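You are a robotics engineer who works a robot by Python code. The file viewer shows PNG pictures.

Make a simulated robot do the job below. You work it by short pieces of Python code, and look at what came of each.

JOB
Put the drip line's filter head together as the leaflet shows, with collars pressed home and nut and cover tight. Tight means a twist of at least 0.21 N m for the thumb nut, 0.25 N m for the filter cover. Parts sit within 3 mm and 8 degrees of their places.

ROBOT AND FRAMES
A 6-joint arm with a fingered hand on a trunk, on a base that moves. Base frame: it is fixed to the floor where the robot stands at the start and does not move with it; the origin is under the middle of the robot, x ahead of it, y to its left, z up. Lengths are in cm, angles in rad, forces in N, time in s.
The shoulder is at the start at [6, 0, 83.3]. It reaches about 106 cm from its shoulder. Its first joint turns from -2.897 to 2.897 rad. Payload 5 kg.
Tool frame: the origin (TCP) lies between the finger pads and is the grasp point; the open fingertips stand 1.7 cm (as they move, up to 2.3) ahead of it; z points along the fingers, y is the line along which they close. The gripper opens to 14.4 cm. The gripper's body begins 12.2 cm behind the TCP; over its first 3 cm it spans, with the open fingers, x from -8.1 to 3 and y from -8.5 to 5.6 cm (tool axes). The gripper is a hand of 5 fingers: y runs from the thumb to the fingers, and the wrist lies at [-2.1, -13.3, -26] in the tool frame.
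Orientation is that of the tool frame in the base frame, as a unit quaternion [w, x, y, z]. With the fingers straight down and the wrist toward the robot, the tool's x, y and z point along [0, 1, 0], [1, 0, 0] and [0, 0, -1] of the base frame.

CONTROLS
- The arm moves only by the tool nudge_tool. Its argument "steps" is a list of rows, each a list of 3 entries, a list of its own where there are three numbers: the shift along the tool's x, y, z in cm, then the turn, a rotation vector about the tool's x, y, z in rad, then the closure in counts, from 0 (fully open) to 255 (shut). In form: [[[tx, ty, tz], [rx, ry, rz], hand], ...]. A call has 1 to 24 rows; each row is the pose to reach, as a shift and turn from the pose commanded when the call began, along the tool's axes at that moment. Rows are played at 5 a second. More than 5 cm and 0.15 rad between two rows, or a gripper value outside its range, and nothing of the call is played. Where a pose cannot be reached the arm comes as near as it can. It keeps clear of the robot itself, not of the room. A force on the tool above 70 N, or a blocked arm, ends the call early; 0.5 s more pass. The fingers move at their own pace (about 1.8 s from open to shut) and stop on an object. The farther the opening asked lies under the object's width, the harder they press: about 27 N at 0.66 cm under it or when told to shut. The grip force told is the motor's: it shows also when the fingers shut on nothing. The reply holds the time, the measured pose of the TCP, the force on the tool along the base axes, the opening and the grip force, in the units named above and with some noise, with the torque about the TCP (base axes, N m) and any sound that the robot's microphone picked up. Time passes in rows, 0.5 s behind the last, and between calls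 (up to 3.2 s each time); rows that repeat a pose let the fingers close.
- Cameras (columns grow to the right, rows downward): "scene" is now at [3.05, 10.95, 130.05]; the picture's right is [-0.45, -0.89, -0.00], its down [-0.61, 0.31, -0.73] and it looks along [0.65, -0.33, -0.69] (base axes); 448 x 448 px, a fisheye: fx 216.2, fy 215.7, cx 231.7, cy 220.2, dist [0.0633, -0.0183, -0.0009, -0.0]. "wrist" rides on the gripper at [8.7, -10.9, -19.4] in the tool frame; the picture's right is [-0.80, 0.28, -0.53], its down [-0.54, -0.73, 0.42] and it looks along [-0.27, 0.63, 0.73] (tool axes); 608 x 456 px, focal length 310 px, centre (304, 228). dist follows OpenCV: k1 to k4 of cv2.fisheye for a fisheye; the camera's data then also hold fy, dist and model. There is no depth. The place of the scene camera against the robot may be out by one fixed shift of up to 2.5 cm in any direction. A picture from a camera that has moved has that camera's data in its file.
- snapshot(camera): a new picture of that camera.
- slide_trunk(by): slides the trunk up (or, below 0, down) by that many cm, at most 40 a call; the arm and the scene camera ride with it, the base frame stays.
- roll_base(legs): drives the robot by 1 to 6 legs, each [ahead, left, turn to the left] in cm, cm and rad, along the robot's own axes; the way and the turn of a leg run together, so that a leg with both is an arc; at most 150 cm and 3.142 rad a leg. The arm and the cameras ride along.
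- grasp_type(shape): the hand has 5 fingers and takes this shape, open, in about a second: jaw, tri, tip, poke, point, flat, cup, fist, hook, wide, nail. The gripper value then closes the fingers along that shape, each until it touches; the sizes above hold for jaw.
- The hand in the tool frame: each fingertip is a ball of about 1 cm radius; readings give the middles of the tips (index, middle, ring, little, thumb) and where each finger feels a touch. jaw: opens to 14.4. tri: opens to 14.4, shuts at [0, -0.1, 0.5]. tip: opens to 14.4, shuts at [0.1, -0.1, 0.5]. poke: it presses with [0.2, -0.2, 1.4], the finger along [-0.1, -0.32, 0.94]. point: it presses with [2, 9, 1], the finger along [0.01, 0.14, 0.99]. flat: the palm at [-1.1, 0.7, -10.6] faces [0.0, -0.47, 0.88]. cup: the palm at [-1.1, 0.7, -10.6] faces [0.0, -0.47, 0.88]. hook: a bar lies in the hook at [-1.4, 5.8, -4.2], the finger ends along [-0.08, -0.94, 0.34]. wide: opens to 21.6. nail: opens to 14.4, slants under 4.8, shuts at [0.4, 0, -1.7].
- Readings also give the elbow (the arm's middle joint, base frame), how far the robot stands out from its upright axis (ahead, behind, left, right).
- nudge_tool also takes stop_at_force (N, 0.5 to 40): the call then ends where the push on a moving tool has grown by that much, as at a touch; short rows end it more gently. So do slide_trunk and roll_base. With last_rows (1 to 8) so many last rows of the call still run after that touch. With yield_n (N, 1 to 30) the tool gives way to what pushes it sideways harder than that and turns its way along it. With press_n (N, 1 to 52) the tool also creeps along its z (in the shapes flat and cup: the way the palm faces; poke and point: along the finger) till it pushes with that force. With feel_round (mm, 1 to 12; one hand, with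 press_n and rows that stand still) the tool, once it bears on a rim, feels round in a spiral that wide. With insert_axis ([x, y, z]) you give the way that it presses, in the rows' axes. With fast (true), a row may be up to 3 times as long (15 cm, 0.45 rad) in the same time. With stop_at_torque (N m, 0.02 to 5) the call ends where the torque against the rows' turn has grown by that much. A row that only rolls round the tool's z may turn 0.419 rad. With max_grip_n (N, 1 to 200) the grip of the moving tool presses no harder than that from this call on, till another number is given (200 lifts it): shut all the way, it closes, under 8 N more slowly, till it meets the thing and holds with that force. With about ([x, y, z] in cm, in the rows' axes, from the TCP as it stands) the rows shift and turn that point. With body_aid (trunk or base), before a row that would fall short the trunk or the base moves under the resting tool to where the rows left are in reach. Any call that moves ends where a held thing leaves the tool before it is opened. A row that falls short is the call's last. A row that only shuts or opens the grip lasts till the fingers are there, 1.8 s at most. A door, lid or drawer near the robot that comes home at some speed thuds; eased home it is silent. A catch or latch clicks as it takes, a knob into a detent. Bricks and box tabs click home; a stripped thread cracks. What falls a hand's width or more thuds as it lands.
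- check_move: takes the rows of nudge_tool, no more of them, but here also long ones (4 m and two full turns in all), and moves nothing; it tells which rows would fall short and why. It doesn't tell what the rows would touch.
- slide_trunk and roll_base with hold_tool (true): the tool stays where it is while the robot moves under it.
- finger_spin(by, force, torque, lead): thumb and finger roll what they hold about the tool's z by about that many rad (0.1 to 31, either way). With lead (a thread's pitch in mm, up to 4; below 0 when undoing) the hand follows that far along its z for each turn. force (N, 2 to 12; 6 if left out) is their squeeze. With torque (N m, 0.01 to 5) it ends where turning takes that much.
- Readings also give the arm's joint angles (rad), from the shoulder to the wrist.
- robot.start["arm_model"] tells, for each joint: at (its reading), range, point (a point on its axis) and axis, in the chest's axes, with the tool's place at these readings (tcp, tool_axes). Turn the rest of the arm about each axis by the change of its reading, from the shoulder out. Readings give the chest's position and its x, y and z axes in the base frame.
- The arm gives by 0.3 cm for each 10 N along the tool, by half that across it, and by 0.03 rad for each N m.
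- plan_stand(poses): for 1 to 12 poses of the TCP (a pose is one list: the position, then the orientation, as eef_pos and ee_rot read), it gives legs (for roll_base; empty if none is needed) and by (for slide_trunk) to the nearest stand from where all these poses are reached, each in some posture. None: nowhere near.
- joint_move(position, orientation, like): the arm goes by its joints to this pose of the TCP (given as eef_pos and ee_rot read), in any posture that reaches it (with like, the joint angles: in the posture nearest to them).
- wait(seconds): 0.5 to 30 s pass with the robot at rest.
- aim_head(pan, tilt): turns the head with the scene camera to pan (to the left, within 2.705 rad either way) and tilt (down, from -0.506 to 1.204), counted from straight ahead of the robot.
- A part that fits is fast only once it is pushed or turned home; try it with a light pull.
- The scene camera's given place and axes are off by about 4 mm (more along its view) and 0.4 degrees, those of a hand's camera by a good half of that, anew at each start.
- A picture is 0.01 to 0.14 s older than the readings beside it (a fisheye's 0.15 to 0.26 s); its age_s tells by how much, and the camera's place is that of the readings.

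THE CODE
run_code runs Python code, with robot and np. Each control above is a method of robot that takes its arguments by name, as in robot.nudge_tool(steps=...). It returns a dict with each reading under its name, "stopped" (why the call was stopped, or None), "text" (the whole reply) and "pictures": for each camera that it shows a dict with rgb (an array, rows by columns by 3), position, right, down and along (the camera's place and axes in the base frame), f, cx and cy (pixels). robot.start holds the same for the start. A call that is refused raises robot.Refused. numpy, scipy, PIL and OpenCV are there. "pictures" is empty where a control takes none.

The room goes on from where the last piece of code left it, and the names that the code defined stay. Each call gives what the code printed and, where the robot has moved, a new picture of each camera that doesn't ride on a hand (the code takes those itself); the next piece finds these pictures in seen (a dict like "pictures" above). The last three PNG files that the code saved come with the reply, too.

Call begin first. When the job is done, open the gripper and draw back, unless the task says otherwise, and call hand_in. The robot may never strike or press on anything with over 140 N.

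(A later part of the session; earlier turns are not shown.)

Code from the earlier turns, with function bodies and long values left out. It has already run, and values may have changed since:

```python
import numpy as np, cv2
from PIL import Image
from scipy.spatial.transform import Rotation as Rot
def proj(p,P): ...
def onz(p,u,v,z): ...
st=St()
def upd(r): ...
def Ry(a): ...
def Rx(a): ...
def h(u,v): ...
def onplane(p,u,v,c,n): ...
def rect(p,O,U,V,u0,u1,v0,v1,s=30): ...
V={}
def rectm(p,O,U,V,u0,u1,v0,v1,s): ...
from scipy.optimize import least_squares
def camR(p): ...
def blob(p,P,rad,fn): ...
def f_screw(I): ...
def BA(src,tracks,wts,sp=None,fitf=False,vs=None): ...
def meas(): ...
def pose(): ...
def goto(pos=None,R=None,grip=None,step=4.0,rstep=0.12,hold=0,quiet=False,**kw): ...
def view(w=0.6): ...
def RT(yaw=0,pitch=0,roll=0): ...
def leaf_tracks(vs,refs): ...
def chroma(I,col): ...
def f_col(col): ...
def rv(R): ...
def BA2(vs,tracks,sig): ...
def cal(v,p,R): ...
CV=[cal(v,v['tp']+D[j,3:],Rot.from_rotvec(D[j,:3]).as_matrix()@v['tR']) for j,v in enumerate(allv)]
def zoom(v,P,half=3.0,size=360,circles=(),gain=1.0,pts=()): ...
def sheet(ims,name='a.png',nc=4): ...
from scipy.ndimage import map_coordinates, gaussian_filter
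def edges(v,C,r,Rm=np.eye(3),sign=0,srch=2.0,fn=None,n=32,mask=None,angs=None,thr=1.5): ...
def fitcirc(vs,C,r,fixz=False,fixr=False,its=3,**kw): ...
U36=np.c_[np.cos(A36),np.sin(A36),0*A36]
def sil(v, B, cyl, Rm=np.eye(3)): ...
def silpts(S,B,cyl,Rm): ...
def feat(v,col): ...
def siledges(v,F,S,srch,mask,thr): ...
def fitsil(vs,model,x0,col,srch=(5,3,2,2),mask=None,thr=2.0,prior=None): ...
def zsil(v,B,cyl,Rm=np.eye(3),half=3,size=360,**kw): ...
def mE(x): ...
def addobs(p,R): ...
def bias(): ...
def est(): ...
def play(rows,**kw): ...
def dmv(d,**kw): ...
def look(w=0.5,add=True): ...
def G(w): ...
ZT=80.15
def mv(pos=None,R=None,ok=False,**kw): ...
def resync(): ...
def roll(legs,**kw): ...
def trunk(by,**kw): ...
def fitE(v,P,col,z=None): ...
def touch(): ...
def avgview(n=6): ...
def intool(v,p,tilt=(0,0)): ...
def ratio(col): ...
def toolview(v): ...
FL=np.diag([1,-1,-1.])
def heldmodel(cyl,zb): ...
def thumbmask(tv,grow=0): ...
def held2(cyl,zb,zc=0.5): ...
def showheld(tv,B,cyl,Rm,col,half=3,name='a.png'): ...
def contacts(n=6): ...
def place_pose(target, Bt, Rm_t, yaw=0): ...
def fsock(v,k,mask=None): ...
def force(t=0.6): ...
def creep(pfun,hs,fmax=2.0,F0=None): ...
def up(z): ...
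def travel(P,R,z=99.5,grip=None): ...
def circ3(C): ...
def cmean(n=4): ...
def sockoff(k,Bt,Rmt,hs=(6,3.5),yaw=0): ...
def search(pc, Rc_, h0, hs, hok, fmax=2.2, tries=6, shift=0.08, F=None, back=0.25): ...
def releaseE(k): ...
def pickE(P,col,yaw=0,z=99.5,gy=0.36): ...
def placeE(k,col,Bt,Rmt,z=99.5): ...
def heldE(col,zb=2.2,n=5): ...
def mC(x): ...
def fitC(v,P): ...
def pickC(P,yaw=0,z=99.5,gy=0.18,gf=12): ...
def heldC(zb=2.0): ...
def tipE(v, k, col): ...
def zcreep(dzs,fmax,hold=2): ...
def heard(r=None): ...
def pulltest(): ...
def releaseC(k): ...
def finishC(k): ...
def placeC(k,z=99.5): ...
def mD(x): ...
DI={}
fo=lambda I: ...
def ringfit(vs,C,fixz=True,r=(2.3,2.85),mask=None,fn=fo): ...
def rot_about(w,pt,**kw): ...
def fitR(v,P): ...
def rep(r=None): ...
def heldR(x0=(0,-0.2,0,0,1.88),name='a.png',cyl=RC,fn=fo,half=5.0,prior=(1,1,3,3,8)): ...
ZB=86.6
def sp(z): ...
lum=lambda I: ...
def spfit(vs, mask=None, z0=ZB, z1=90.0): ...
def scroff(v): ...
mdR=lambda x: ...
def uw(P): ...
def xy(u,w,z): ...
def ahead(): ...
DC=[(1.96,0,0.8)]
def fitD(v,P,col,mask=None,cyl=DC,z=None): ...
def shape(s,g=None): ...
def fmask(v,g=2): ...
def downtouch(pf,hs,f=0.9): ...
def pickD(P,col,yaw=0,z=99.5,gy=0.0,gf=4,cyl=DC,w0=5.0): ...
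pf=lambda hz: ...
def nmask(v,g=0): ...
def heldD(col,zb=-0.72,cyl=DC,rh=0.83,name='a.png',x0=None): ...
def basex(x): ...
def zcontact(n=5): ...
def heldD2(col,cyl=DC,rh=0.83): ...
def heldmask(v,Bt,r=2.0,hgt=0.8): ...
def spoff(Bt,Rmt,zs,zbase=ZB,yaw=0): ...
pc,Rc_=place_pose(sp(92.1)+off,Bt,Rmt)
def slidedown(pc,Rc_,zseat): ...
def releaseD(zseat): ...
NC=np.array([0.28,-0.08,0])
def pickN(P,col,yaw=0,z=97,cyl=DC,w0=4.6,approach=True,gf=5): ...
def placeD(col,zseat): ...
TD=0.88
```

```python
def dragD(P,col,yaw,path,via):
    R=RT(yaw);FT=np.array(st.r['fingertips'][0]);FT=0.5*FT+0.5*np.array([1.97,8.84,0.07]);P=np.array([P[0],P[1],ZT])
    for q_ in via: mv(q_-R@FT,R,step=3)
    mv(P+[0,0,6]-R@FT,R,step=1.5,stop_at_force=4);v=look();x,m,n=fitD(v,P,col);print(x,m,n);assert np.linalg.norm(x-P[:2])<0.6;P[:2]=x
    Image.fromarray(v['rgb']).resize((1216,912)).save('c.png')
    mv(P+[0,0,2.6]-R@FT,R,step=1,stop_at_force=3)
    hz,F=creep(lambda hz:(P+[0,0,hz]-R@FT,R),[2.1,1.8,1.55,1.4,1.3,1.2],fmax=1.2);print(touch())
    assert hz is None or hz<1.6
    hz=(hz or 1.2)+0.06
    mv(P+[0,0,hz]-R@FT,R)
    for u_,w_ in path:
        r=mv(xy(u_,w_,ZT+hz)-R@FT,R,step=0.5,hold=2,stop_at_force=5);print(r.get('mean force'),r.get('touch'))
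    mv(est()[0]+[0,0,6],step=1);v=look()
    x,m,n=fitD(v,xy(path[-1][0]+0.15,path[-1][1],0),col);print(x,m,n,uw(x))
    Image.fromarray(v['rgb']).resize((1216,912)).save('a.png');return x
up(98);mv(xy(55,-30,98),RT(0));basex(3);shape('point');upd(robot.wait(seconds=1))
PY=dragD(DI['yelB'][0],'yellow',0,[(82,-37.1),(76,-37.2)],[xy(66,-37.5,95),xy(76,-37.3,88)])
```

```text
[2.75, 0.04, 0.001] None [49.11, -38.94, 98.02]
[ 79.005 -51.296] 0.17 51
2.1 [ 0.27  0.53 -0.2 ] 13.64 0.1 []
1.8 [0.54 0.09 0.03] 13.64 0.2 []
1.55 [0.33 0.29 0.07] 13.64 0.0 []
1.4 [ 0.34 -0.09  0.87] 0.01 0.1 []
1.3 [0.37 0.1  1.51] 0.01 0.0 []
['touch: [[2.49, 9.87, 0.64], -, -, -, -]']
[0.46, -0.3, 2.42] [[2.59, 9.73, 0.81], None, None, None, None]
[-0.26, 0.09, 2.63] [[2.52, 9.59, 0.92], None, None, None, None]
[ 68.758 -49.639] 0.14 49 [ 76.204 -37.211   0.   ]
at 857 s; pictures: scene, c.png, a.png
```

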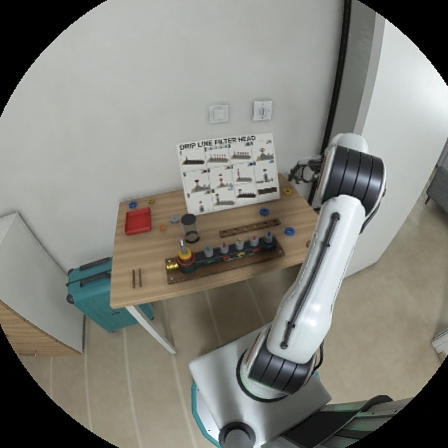

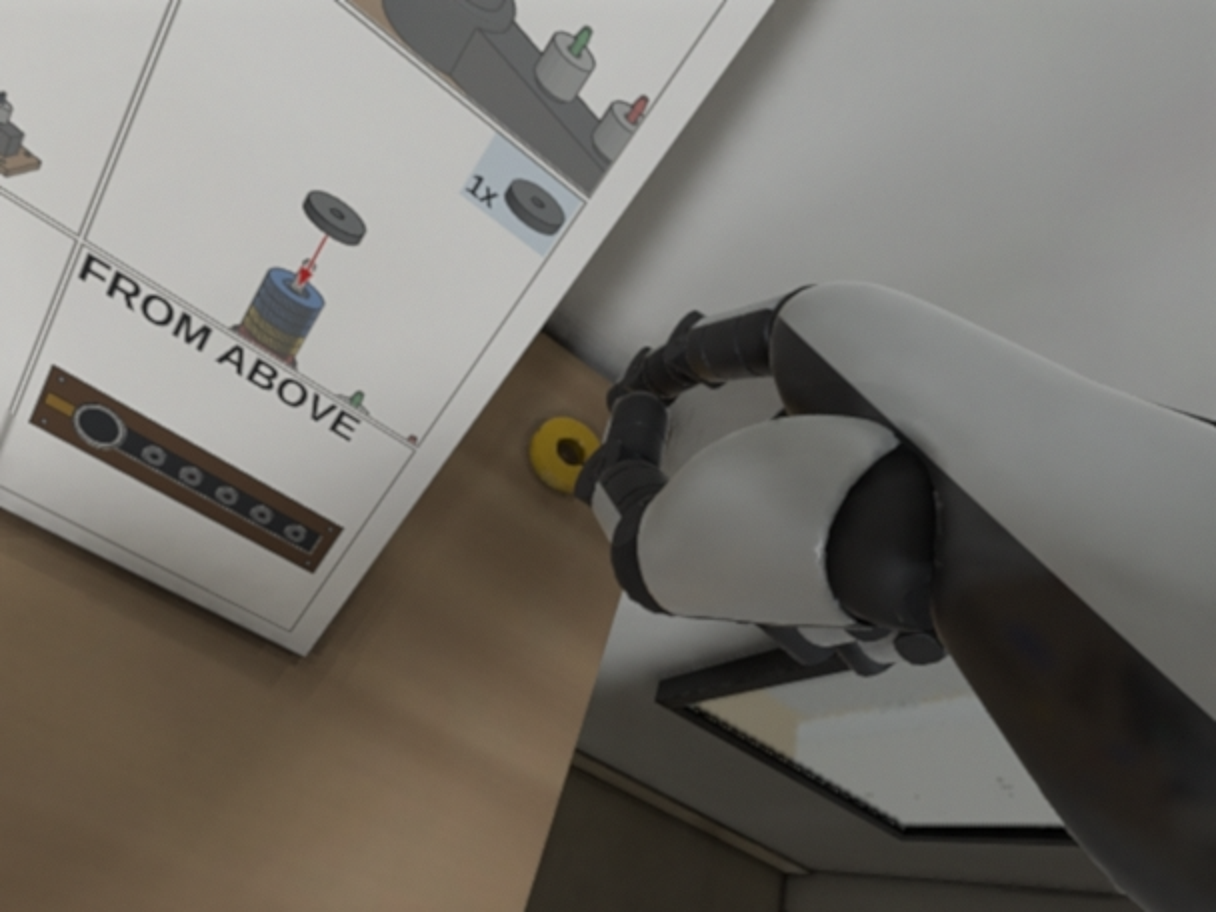

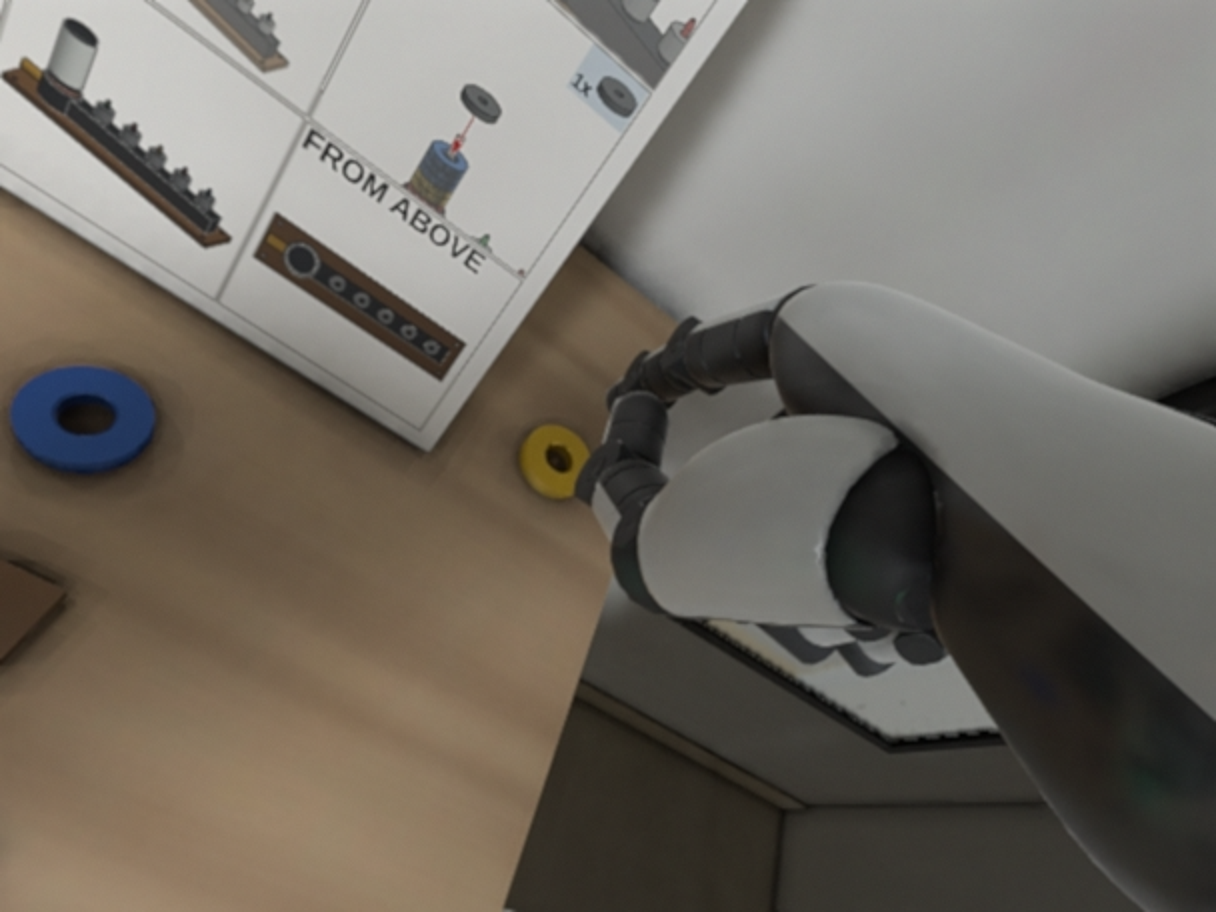

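```python
up(90);shape('nail',G(4.6));play([[[0,0,0],[0,0,0],G(4.6)]]*8)
pickN(PY,'yellow',z=88)
mv(xy(60,-35,86),step=2);mv(xy(56,-25,96.5),step=2.5);basex(-5)
placeD('yellow',ZB+2*TD)
```

```text
[ 68.646 -49.586] 0.2 82
[ 68.688 -49.66 ] 0.22 84
touch at -0.8 [ 0.07 -0.09  0.96] [[0.68, 2.81, -0.48], None, None, None, None]
79.42 w 3.41 gf 5.1 [0.39, -0.15, 1.77] [[0.25, 2.71, -1.55], [-1.2, -0.52, -7.94], [0.27, -2.89, -1.85]] [[0.43, 1.87, -1.33], None, [0.16, -2.02, -1.53]] None
79.72 w 3.42 gf 5.1 [-0.12, 0.07, -0.18] [[0.25, 2.71, -1.55], [-1.19, -0.46, -8.04], [0.28, -2.81, -1.85]] [[0.25, 1.96, -1.41], None, [0.2, -1.99, -1.44]] None
81.24 w 3.42 gf 5.0 [0.17, -0.44, -0.07] [[0.25, 2.71, -1.55], [-1.19, -0.46, -8.04], [0.28, -2.81, -1.85]] [[0.33, 1.88, -1.39], None, [0.25, -1.94, -1.53]] None
[-4.81, 0.04, -0.003] None [51.0, -34.2, 96.4]
contacts [ 0.27   1.892 -1.406  0.214 -2.018 -1.402]
noise 2.569228929580633
held [ 0.175 -0.067  0.005 -0.028  1.97 ] 0.06 77
screws [0.157 0.12 ] spindle [ 0.14  -0.047] 0.22 56
screws [0.109 0.12 ] spindle [ 0.126 -0.038] 0.23 48
[0.133 0.019 0.   ]
2.1 [ 0.33 -0.25  0.31] 3.31 5.3 []
1.5 [-0.29 -0.29  0.06] 3.31 5.3 []
0.6 [0.03 0.01 0.02] 3.31 5.4 []
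0.2 [-0.11 -0.16 -0.17] 3.31 5.0 []
0.05 [-0.43 -0.64 -0.09] 3.31 4.8 []
-0.1 [-0.05 -0.53 -0.03] 3.31 5.5 []
-0.25 [-0.66 -0.51  0.45] 3.35 5.2 []
-0.45 [-1.76  0.55  0.46] 3.33 4.6 []
blocked [-1.33  0.41 -0.12]
try [-0.076  0.024  0.   ]
0.2 [ 1.08 -0.36  0.1 ] 3.19 5.3 []
0.05 [ 0.13 -0.1   0.15] 3.19 5.2 []
-0.1 [-0.03 -0.52  0.5 ] 3.19 5.0 []
-0.25 [-0.23 -0.19  0.48] 3.19 5.2 []
-0.45 [-0.47 -0.18  0.25] 3.18 4.9 []
-0.7 [-0.09 -0.22  0.43] 3.18 4.8 []
-1.0 [-0.57 -0.11  0.58] 3.18 4.8 []
90.5 [-0.42  0.37  0.01] [0, 4] None
89.9 [-1.2  -0.3   0.04] [0, 4] None
89.3 [-0.67  1.51  0.39] [0, 4] None
88.76 [ 0.34 -0.33  3.34] [0, 4] None
[]
at 924 s; pictures: scene, a.png, b.png
```

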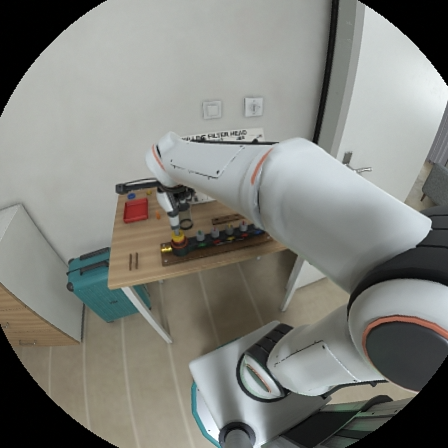

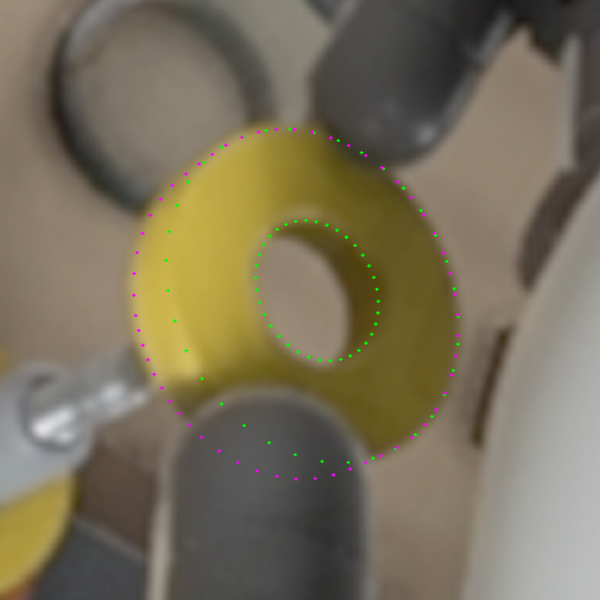

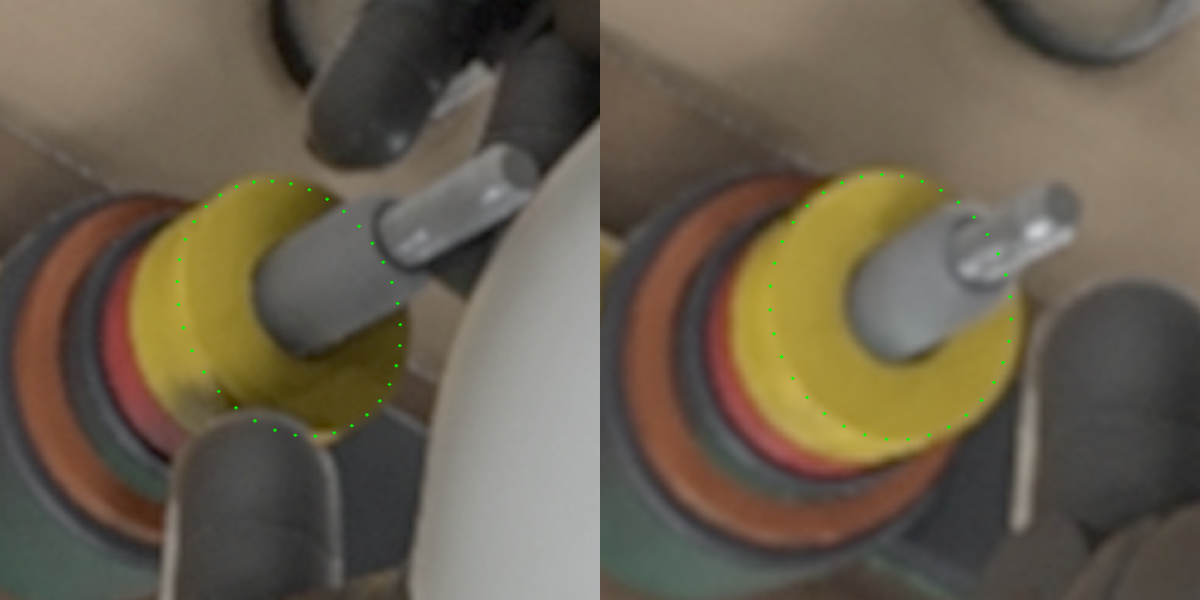

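```python
TD=0.9
print('strip',[uw(onz(V['a'],*h(*a),80.5)) for a in[(383,362),(360,397)]],'board',[uw(onz(V['a'],*h(*a),81.1)) for a in[(233,405),(118,548)]],'brown',uw(onz(V['a'],*h(326,632),80.9)))
pickN(DI['blueB'][0],'blue')
placeD('blue',ZB+3*TD)
```

```text
strip [array([ 60.484, -24.1  ,  80.5  ]), array([ 57.436, -24.219,  80.5  ])] board [array([ 52.598, -18.627,  81.1  ]), array([ 42.717, -18.741,  81.1  ])] brown [ 43.464 -30.517  80.9  ]
[ 46.92  -33.883] 0.28 79
[ 46.975 -33.956] 0.26 84
touch at -0.72 [-0.05 -0.74  1.3 ] [[0.66, 2.68, -0.51], None, None, None, None]
79.47 w 3.4 gf 5.1 [0.33, -0.3, 1.78] [[0.27, 2.62, -1.61], [-1.21, -0.5, -7.87], [0.22, -2.9, -1.79]] [[0.24, 1.91, -1.25], None, [0.3, -1.99, -1.45]] None
79.78 w 3.37 gf 4.6 [0.01, 0.54, -0.05] [[0.27, 2.62, -1.61], [-1.19, -0.4, -8.09], [0.22, -2.9, -1.79]] [[0.32, 1.87, -1.43], None, [0.3, -2.01, -1.37]] None
81.28 w 3.33 gf 5.7 [-0.29, -0.05, -0.23] [[0.21, 2.69, -1.61], [-1.19, -0.4, -8.09], [0.26, -2.74, -1.82]] [[0.3, 1.92, -1.43], None, [0.32, -2.06, -1.41]] None
contacts [ 0.102  1.82  -0.904 -0.206 -1.994 -0.704]
noise 2.062957028002741
held [ 0.324 -0.045  0.032 -0.134  1.941] 0.16 73
Traceback (most recent call last):
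  File "code84", line 5, in <module>
    placeD('blue',ZB+3*TD)
    ~~~~~~^^^^^^^^^^^^^^^^
  File "code80", line 20, in placeD
    assert np.abs(xd[2:4]).max()<0.12
           ^^^^^^^^^^^^^^^^^^^^^^^^^^
AssertionError
at 952 s; pictures: scene, a.png
```

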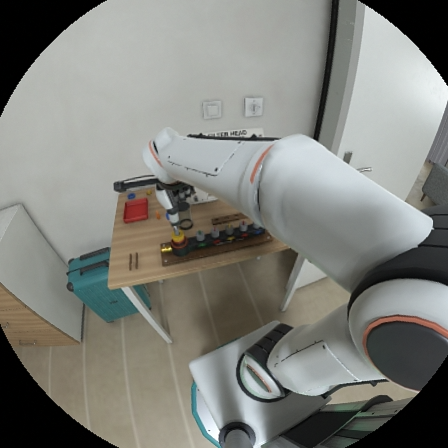

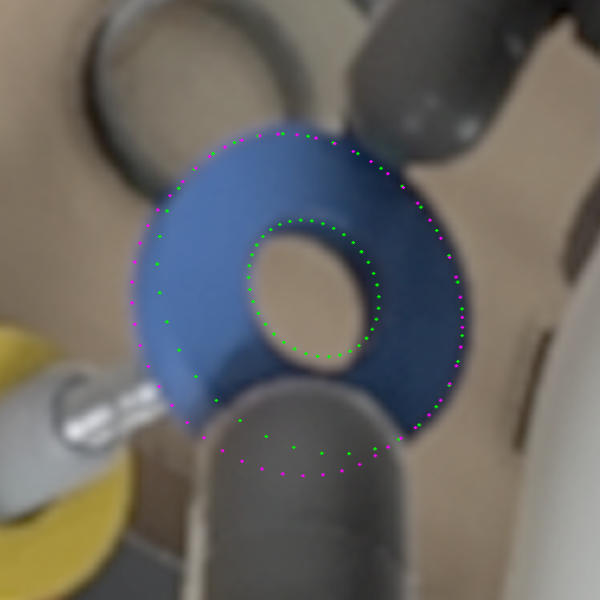

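```python
rep(robot.wait(seconds=0.5))
def heldD3(col,x0,ro=1.975,rh=0.83,hh=0.88,zprior=4,name='a.png'):
    tv=toolview(avgview(4));tv['mask']=nmask(tv,1);F=gaussian_filter(feat(tv,col),0.5);x=np.array(x0,float)
    md=lambda x:(np.array([x[0],x[1],x[4]]),[(ro,0,hh)],Rot.from_rotvec([x[2],x[3],0]).as_matrix()@FL)
    for sr in(4,3,2,2):
        B,cyl,Rm=md(x);S,Q=siledges(tv,F,sil(tv,B,cyl,Rm),sr,tv['mask'],2.0);H=[]
        for zz,zo in((0,hh),(hh,0)):
            other=proj(tv,B+(rh*U36+[0,0,zo])@Rm.T).astype(np.float32)
            for a,q,nn in edges(tv,B+Rm[:,2]*zz,rh,Rm,sign=1,srch=min(sr,2.5),fn=lambda I:F,mask=tv['mask'],n=40,thr=2):
                pt=proj(tv,B+Rm@[rh*np.cos(a),rh*np.sin(a),zz])
                if cv2.pointPolygonTest(other,(float(pt[0]),float(pt[1])),True)>1.0: H.append((rh*np.cos(a),rh*np.sin(a),zz,*q,*nn))
        H=np.array(H)
        def res(y):
            B,cyl,Rm=md(y)
            return np.r_[((proj(tv,silpts(S,B,cyl,Rm))-Q)*S[:,4:6]).sum(1)-y[5],((proj(tv,B+H[:,:3]@Rm.T)-H[:,3:5])*H[:,5:7]).sum(1)-y[6],(y[4]-x0[4])*zprior,y[5]*3,y[6]*1]
        o=least_squares(res,np.r_[x,0,0],loss='cauchy',f_scale=0.5);x=o.x[:5]
    print('held3',o.x,np.median(np.abs(o.fun)).round(2),len(S),len(H))
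    B,cyl,Rm=md(x);top=B+Rm[:,2]*hh
    sheet([zsil(tv,B,cyl,Rm,half=3.5,size=600,gain=1.6,circles=[(top,rh,Rm),(B,rh,Rm)])],name,1);return B,Rm,x
Bt,Rmt,xd=heldD3('blue',[0.3,-0.05,0.03,-0.15,-0.2])
```

```text
97.35 w 3.37 gf 5.3 [-0.38, 0.0, 0.0] [[0.33, 2.48, -1.62], [-1.19, -0.4, -8.09], [0.26, -2.74, -1.82]] [[0.12, 1.79, -0.91], None, [-0.15, -2.01, -0.73]] None
noise 1.252225585673405
held3 [ 0.434 -0.144  0.009 -0.11  -0.193  0.85  -0.256] 0.23 71 20
at 953 s; pictures: scene, a.png
```

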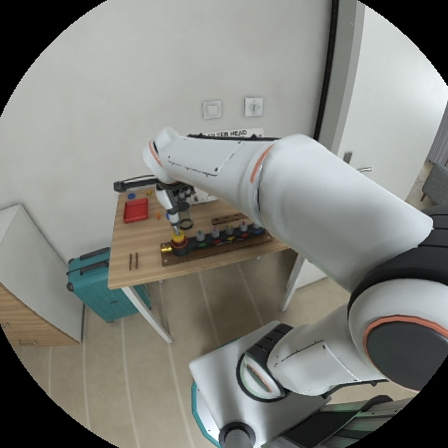

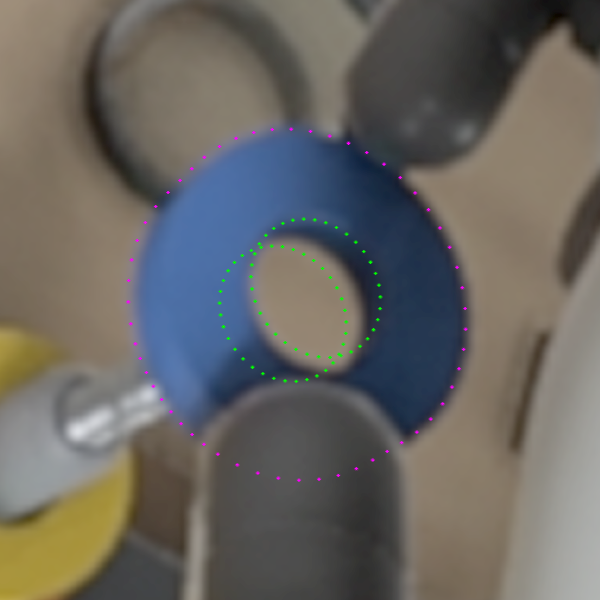

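```python
for x0 in([0.3,-0.05,-0.15,-0.2,0.0],[0.3,-0.1,-0.05,-0.35,0.0],[0.3,-0.1,-0.25,-0.15,0.0]):
    Bt,Rmt,xd=heldD3('blue',x0,ro=1.95,zprior=2,name='a%d.png'%int(-x0[2]*100))
ims=[np.array(Image.open('a%d.png'%i)) for i in(15,5,25)]
for k,vs in(('blueB',[CV[3],CV[4],CV[5]]),):
    P_=np.r_[DI[k][0][:2],ZT]
    ims+=[zsil(v,P_,[(1.975,0,0.85)],half=3.5,size=600,gain=1.6,circles=[(P_,0.83),(P_+[0,0,0.85],0.83)]) for v in vs]
sheet(ims,'b.png',3)
import os
for i in(15,5,25): os.remove('a%d.png'%i)
```

```text
noise 1.3394727239540885
held3 [ 0.32   0.016  0.015 -0.093  0.084  0.054 -0.436] 0.24 67 18
noise 1.8911595847414322
held3 [ 0.299  0.025  0.023 -0.108  0.117  0.06  -0.396] 0.22 67 19
noise 4.023605530505629
held3 [ 0.3    0.024  0.023 -0.107  0.112  0.059 -0.399] 0.22 66 18
at 955 s; pictures: scene, b.png
```

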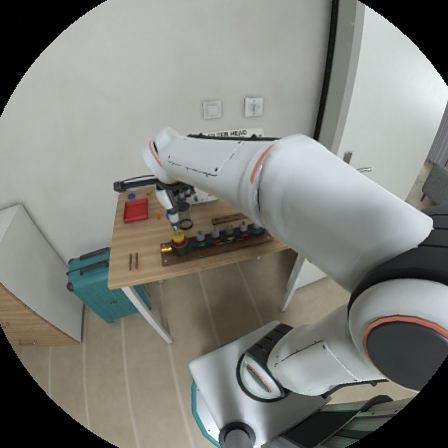

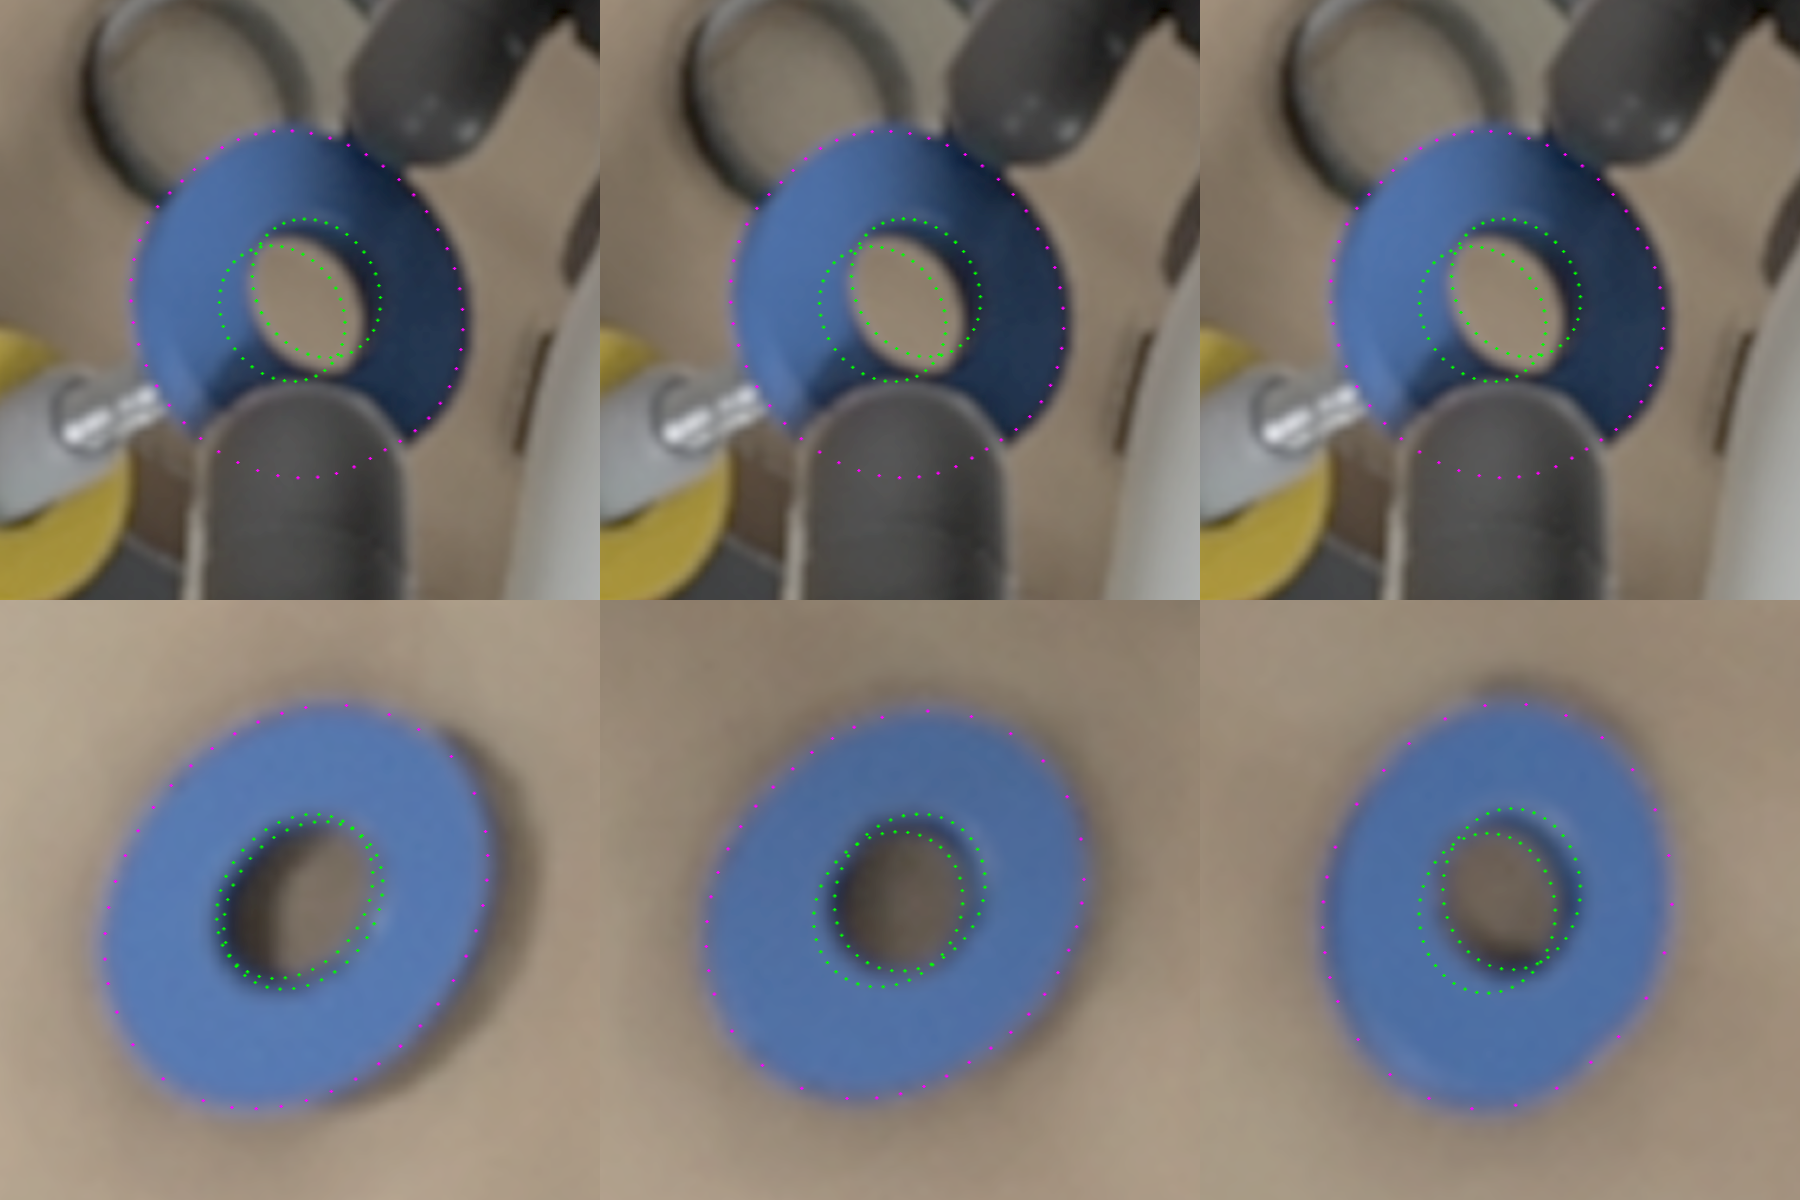

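```python
from scipy.optimize import minimize
def render(tv,B,Rm,ro,rh,hh,box,ss=4):
    x0,y0,x1,y1=box;m=np.zeros(((y1-y0)*ss,(x1-x0)*ss),np.uint8)
    def P(r,z): return (((proj(tv,B+(r*U36+[0,0,z])@Rm.T)-[x0,y0]+0.5)*ss-0.5)).astype(np.float32)
    cv2.fillConvexPoly(m,(cv2.convexHull(np.r_[P(ro,0),P(ro,hh)])*16).astype(np.int32),255,cv2.LINE_AA,4)
    if rh:
        a,poly=cv2.intersectConvexConvex(P(rh,0),P(rh,hh))
        if a>0: cv2.fillConvexPoly(m,(poly*16).astype(np.int32),0,cv2.LINE_AA,4)
    return gaussian_filter(cv2.resize(m.astype(np.float32)/255,(x1-x0,y1-y0),interpolation=cv2.INTER_AREA),0.7)
def heldIoU(seg,z0,ro=1.975,rh=0.83,hh=0.88,starts=((0,0),(0,-0.3),(-0.2,-0.2),(0,0.3),(0.2,0)),zw=30,c0=(0.3,-0.05)):
    tv=toolview(avgview(4));tv['mask']=nmask(tv,1);u=proj(tv,[c0[0],c0[1],z0-hh/2]).astype(int);box=(u[0]-40,u[1]-40,u[0]+40,u[1]+40)
    S=seg(tv['rgb'].astype(float))[box[1]:box[3],box[0]:box[2]];Wt=1-tv['mask'][box[1]:box[3],box[0]:box[2]]
    def md(x):
        Rm=Rot.from_rotvec([x[2],x[3],0]).as_matrix()@FL;return np.array([x[0],x[1],x[4]-hh/2])-Rm[:,2]*hh/2,Rm
    f=lambda x:(((render(tv,*md(x),ro+x[5],rh-x[5],hh,box)-S)*Wt)**2).sum()+zw*(x[4]-z0)**2+300*x[5]**2
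    out=[]
    for t in starts:
        x0=np.r_[c0,t,z0,0];o=minimize(f,x0,method='Nelder-Mead',options=dict(initial_simplex=np.r_[[x0],x0+np.diag([.15,.15,.1,.1,.15,.04])],maxfev=500,xatol=2e-3,fatol=0.02));out.append((o.fun,o.x));print(round(o.fun,1),o.x)
    x=min(out,key=lambda a:a[0])[1];B,Rm=md(x)
    t2=dict(tv);t2['rgb']=np.dstack([(seg(tv['rgb'].astype(float))*255).astype(np.uint8)]*2+[tv['mask']*150])
    sheet([zsil(t,B,[(ro,0,hh)],Rm,half=3.5,size=600,gain=1.6,circles=[(B+Rm[:,2]*hh,rh,Rm),(B,rh,Rm)]) for t in(tv,t2)],'a.png',2);return B,Rm,x
segblue=lambda I:np.clip(((I[...,2]-I[...,0])/(I.sum(2)+20)-0.02)/0.14,0,1)
Bt,Rmt,xd=heldIoU(segblue,-0.1)
```

```text
noise 1.1697163339167245
56.4 [ 0.466 -0.12  -0.103 -0.097 -0.207 -0.056]
56.1 [ 0.446 -0.109 -0.128 -0.078 -0.177 -0.05 ]
56.3 [ 0.426 -0.072 -0.131 -0.087 -0.121 -0.047]
58.8 [ 0.346  0.037 -0.157 -0.097  0.059 -0.033]
56.0 [ 0.453 -0.114 -0.128 -0.083 -0.192 -0.055]
at 955 s; pictures: scene, a.png
```

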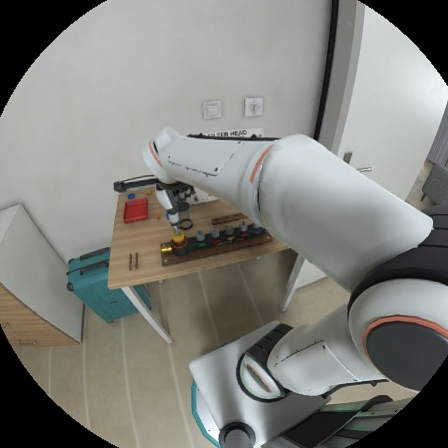

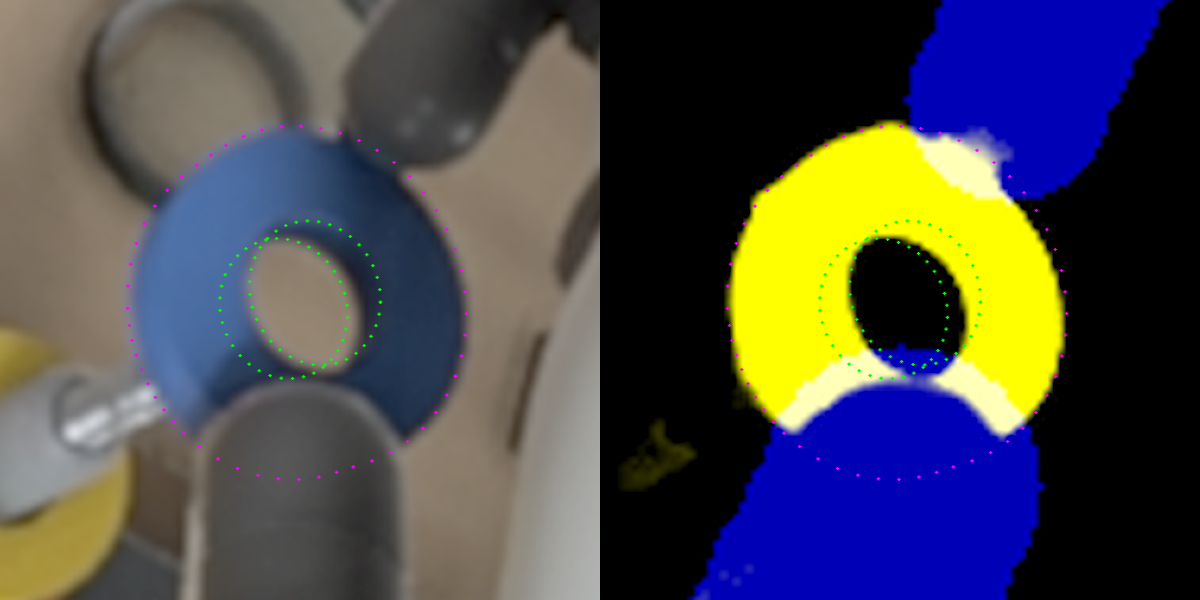

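```python
Rmt=Rot.from_rotvec([-0.115,-0.09,0]).as_matrix()@FL;Bt=np.array([0.42,-0.07,-0.56])-Rmt[:,2]*0.44;print(Bt)
def putD(Bt,Rmt,zseat,deep=True):
    off,v=spoff(Bt,Rmt,(96.5,95.4),zseat);print(off);assert np.linalg.norm(off)<0.25
    pc,Rc_=place_pose(sp(92.1)+off*0.7,Bt,Rmt)
    mv(pc+[0,0,2.7],Rc_,step=0.6)
    hz,F=creep(lambda hz:(pc+[0,0,hz],Rc_),[2.2,1.6,0.7],fmax=1.8);assert hz is None
    last=zseat-92.1+0.35
    hs=[h_ for h_ in[0.3,0.1,-0.05,-0.2,-0.35,-0.5,-0.7,-1.0] if h_>=last]
    o,hz=search(pc,Rc_,0,hs,-0.6,tries=4,fmax=1.8)
    if deep and last<-1.2 and hz is None: slidedown(pc+o,Rc_,zseat+0.2)
    rep();releaseD(zseat)
putD(Bt,Rmt,ZB+3*TD)
```

```text
[ 0.381 -0.02  -0.125]
screws [-0.13   0.114] spindle [-0.108  0.01 ] 0.26 41
screws [-0.002  0.112] spindle [0.018 0.019] 0.17 34
[-0.056  0.044  0.   ]
2.2 [-0.18  0.22  0.11] 3.14 5.6 []
1.6 [-0.54  0.17  0.09] 3.09 5.2 []
0.7 [-0.17  0.12  0.06] 3.09 4.6 []
0.3 [ 0.42 -0.22 -0.3 ] 3.08 4.7 []
0.1 [ 0.26 -0.13 -0.4 ] 3.06 5.2 []
-0.05 [ 0.42 -0.02 -0.11] 3.06 4.7 []
-0.2 [ 1.08 -0.18  1.54] 3.12 5.0 []
blocked [ 1.55 -0.36  1.62]
try [ 0.078 -0.018  0.   ]
0.3 [0.29 0.1  0.42] 3.11 4.8 []
0.1 [ 0.11  0.37 -0.13] 3.11 5.0 []
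-0.05 [-0.31 -0.07  0.45] 3.11 4.7 []
-0.2 [1.62 0.39 0.1 ] 3.12 4.8 []
-0.35 [0.54 0.44 0.09] 3.12 5.1 []
-0.5 [ 0.12 -0.06 -0.1 ] 3.12 5.3 []
-0.7 [ 0.55 -0.24  0.2 ] 3.12 5.3 []
-1.0 [1.16 0.45 0.41] 3.12 4.8 []
90.5 [ 1.87 -0.34 -0.29] [0, 4] None
89.9 [ 0.24  0.25 -0.25] [0, 4] None
89.75 [-0.61 -0.06  0.2 ] [0, 4] None
89.59 w 3.11 gf 5.4 [-0.61, -0.06, 0.2] [[0.32, 2.31, -1.54], [-1.19, -0.4, -8.09], [0.29, -2.75, -1.7]] [[0.07, 1.81, -0.87], None, [-0.23, -2.12, -0.56]] None
[]
at 982 s; pictures: scene, b.png
```

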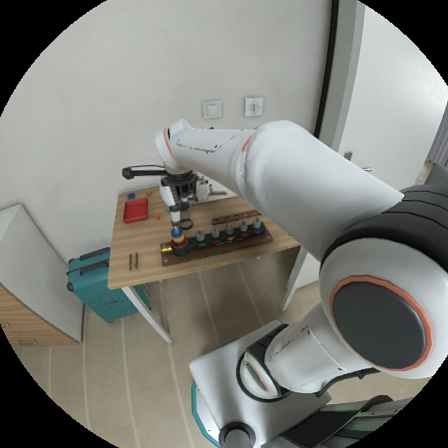

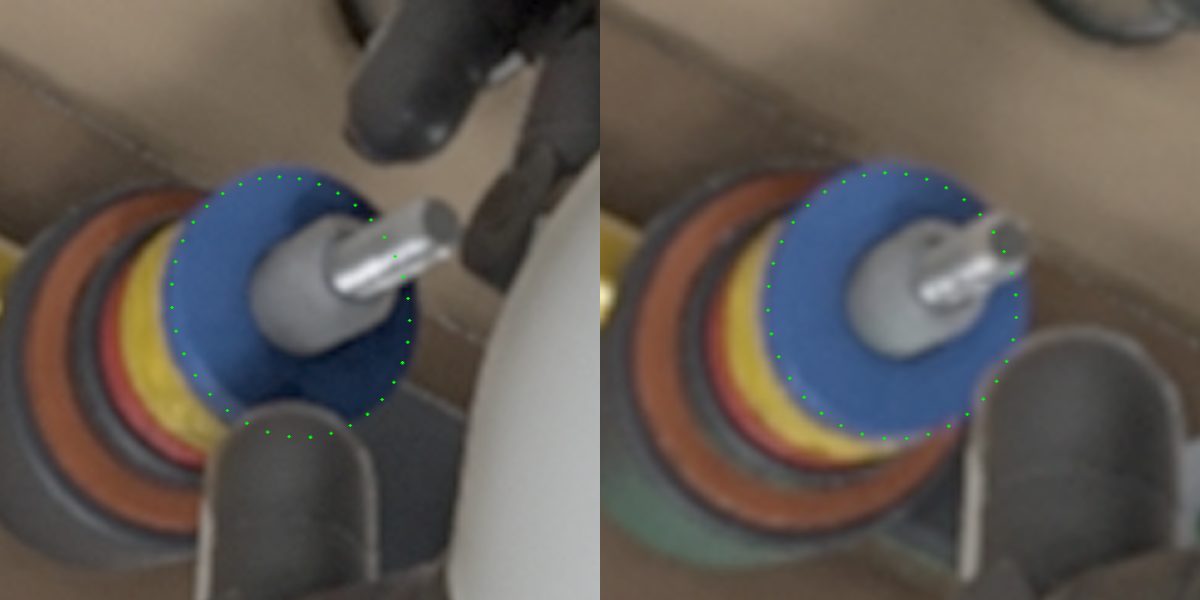

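```python
def pickN(P,col,yaw=0,z=97,cyl=DC,w0=4.6,approach=True,gf=4,tilt=-0.036):
    R=RT(yaw)@Rx(tilt);P=np.array([P[0],P[1],ZT]);pf=lambda hz:(P+[0,0,hz]-R@(NC+[0,0,-1])+[0,0,1],R)
    if approach: travel(*pf(6),z,grip=G(w0))
    for hz in(3,0.8):
        mv(*pf(hz),step=1,stop_at_force=4,grip=G(w0));v=look();x,m,n=fitD(v,P,col,nmask(v),cyl);print(x,m,n)
        if np.linalg.norm(x-P[:2])>0.8: raise RuntimeError('fit off')
        P[:2]=x
    hz=downtouch(pf,[0.2,-0.2,-0.5,-0.62,-0.72,-0.8,-0.88,-0.96,-1.04,-1.12],f=1.5)
    if hz>-0.55: raise RuntimeError('touch too high')
    play([[[0,0,0],[0,0,0],255]]*3,max_grip_n=gf);rep()
    for dz in(0.3,1.5):
        r=dmv([0,0,dz],quiet=True,hold=3,step=0.2);rep()
        if r['stopped']: raise RuntimeError('lost')
pickN(DI['blueA'][0],'blue',yaw=-65)
up(96.5);mv(xy(55,-5,97.4),RT(0),step=2,rstep=0.08);rep()
mv(*place_pose(sp(98),np.array([0.35,-0.05,-0.65]),FL),step=2)
Bt,Rmt,xd=heldD2('blue')
```

```text
[ 61.271 -31.392] 0.22 74
[ 61.321 -31.395] 0.24 80
touch at -0.72 [-0.29  0.2   1.96] [None, None, None, None, [0.12, -3.34, -0.7]]
79.43 w 3.5 gf 4.8 [-0.09, 0.57, 1.54] [[0.3, 2.66, -1.57], [-1.16, -0.38, -7.78], [0.14, -2.87, -1.76]] [[0.12, 2.06, -1.43], None, [0.39, -2.09, -1.55]] None
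79.73 w 3.51 gf 4.3 [-0.12, -0.37, -0.18] [[0.25, 2.75, -1.54], [-1.16, -0.38, -7.78], [0.14, -2.87, -1.76]] [[0.21, 2.03, -1.23], None, [0.39, -1.98, -1.45]] None
81.21 w 3.51 gf 4.2 [-0.1, -0.01, 0.16] [[0.25, 2.75, -1.54], [-1.16, -0.38, -7.78], [0.14, -2.87, -1.76]] [[0.18, 2.03, -1.31], None, [0.38, -2.04, -1.49]] None
97.41 w 3.51 gf 4.1 None [[0.29, 2.67, -1.6], [-1.16, -0.38, -7.78], [0.14, -2.87, -1.76]] [[0.3, 2.03, -1.3], None, [0.41, -1.97, -1.54]] None
contacts [ 0.228  2.    -1.328  0.516 -1.968 -1.484]
noise 3.6676872314388156
held [ 0.478 -0.088  0.077 -0.037  1.916] 0.22 83
at 1012 s; pictures: scene, a.png
```

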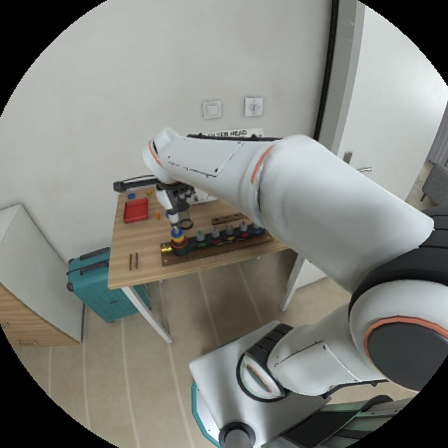

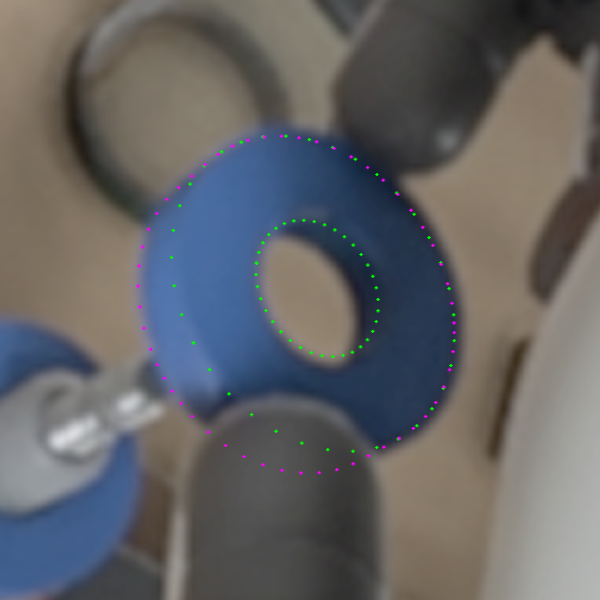

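```python
Bt,Rmt,xd=heldIoU(segblue,-0.55,starts=((0.04,0),),zw=400)
Rmt=Rot.from_rotvec([0.04,xd[3]*0.5,0]).as_matrix()@FL;print(Bt)
putD(Bt,Rmt,ZB+4*TD)
```

```text
noise 1.1088451525129526
252.2 [ 0.43   0.015 -0.014 -0.007 -0.55  -0.063]
[ 0.427  0.021 -0.55 ]
screws [ 0.064 -0.041] spindle [-0.013 -0.01 ] 0.25 35
screws [0.017 0.048] spindle [ 0.112 -0.093] 0.18 25
[ 0.045 -0.044  0.   ]
2.2 [ 0.13 -0.28 -0.07] 3.46 3.8 []
1.6 [ 0.48  0.17 -0.02] 3.46 4.1 []
0.7 [ 0.11 -0.25  0.12] 3.48 3.8 []
0.3 [-0.06 -0.86  0.23] 3.43 3.5 []
0.1 [ 0.23 -0.28  0.37] 3.43 4.3 []
-0.05 [ 0.49 -0.25  0.1 ] 3.43 4.2 []
-0.2 [-0.2  -0.04  0.16] 3.43 3.4 []
-0.35 [-0.15 -0.04  0.2 ] 3.43 4.1 []
-0.5 [0.24 0.06 0.52] 3.43 3.8 []
-0.7 [ 0.15 -0.11 -0.12] 3.43 4.2 []
-1.0 [ 0.32 -0.11  0.49] 3.43 3.5 []
90.65 [ 0.39  0.1  -0.12] [0, 4] None
90.09 w 3.43 gf 4.4 [0.39, 0.1, -0.12] [[0.26, 2.71, -1.58], [-1.16, -0.38, -7.78], [0.32, -2.85, -1.81]] [[0.22, 2.01, -1.34], None, [0.37, -1.97, -1.51]] None
[]
at 1031 s; pictures: scene, a.png, b.png
```

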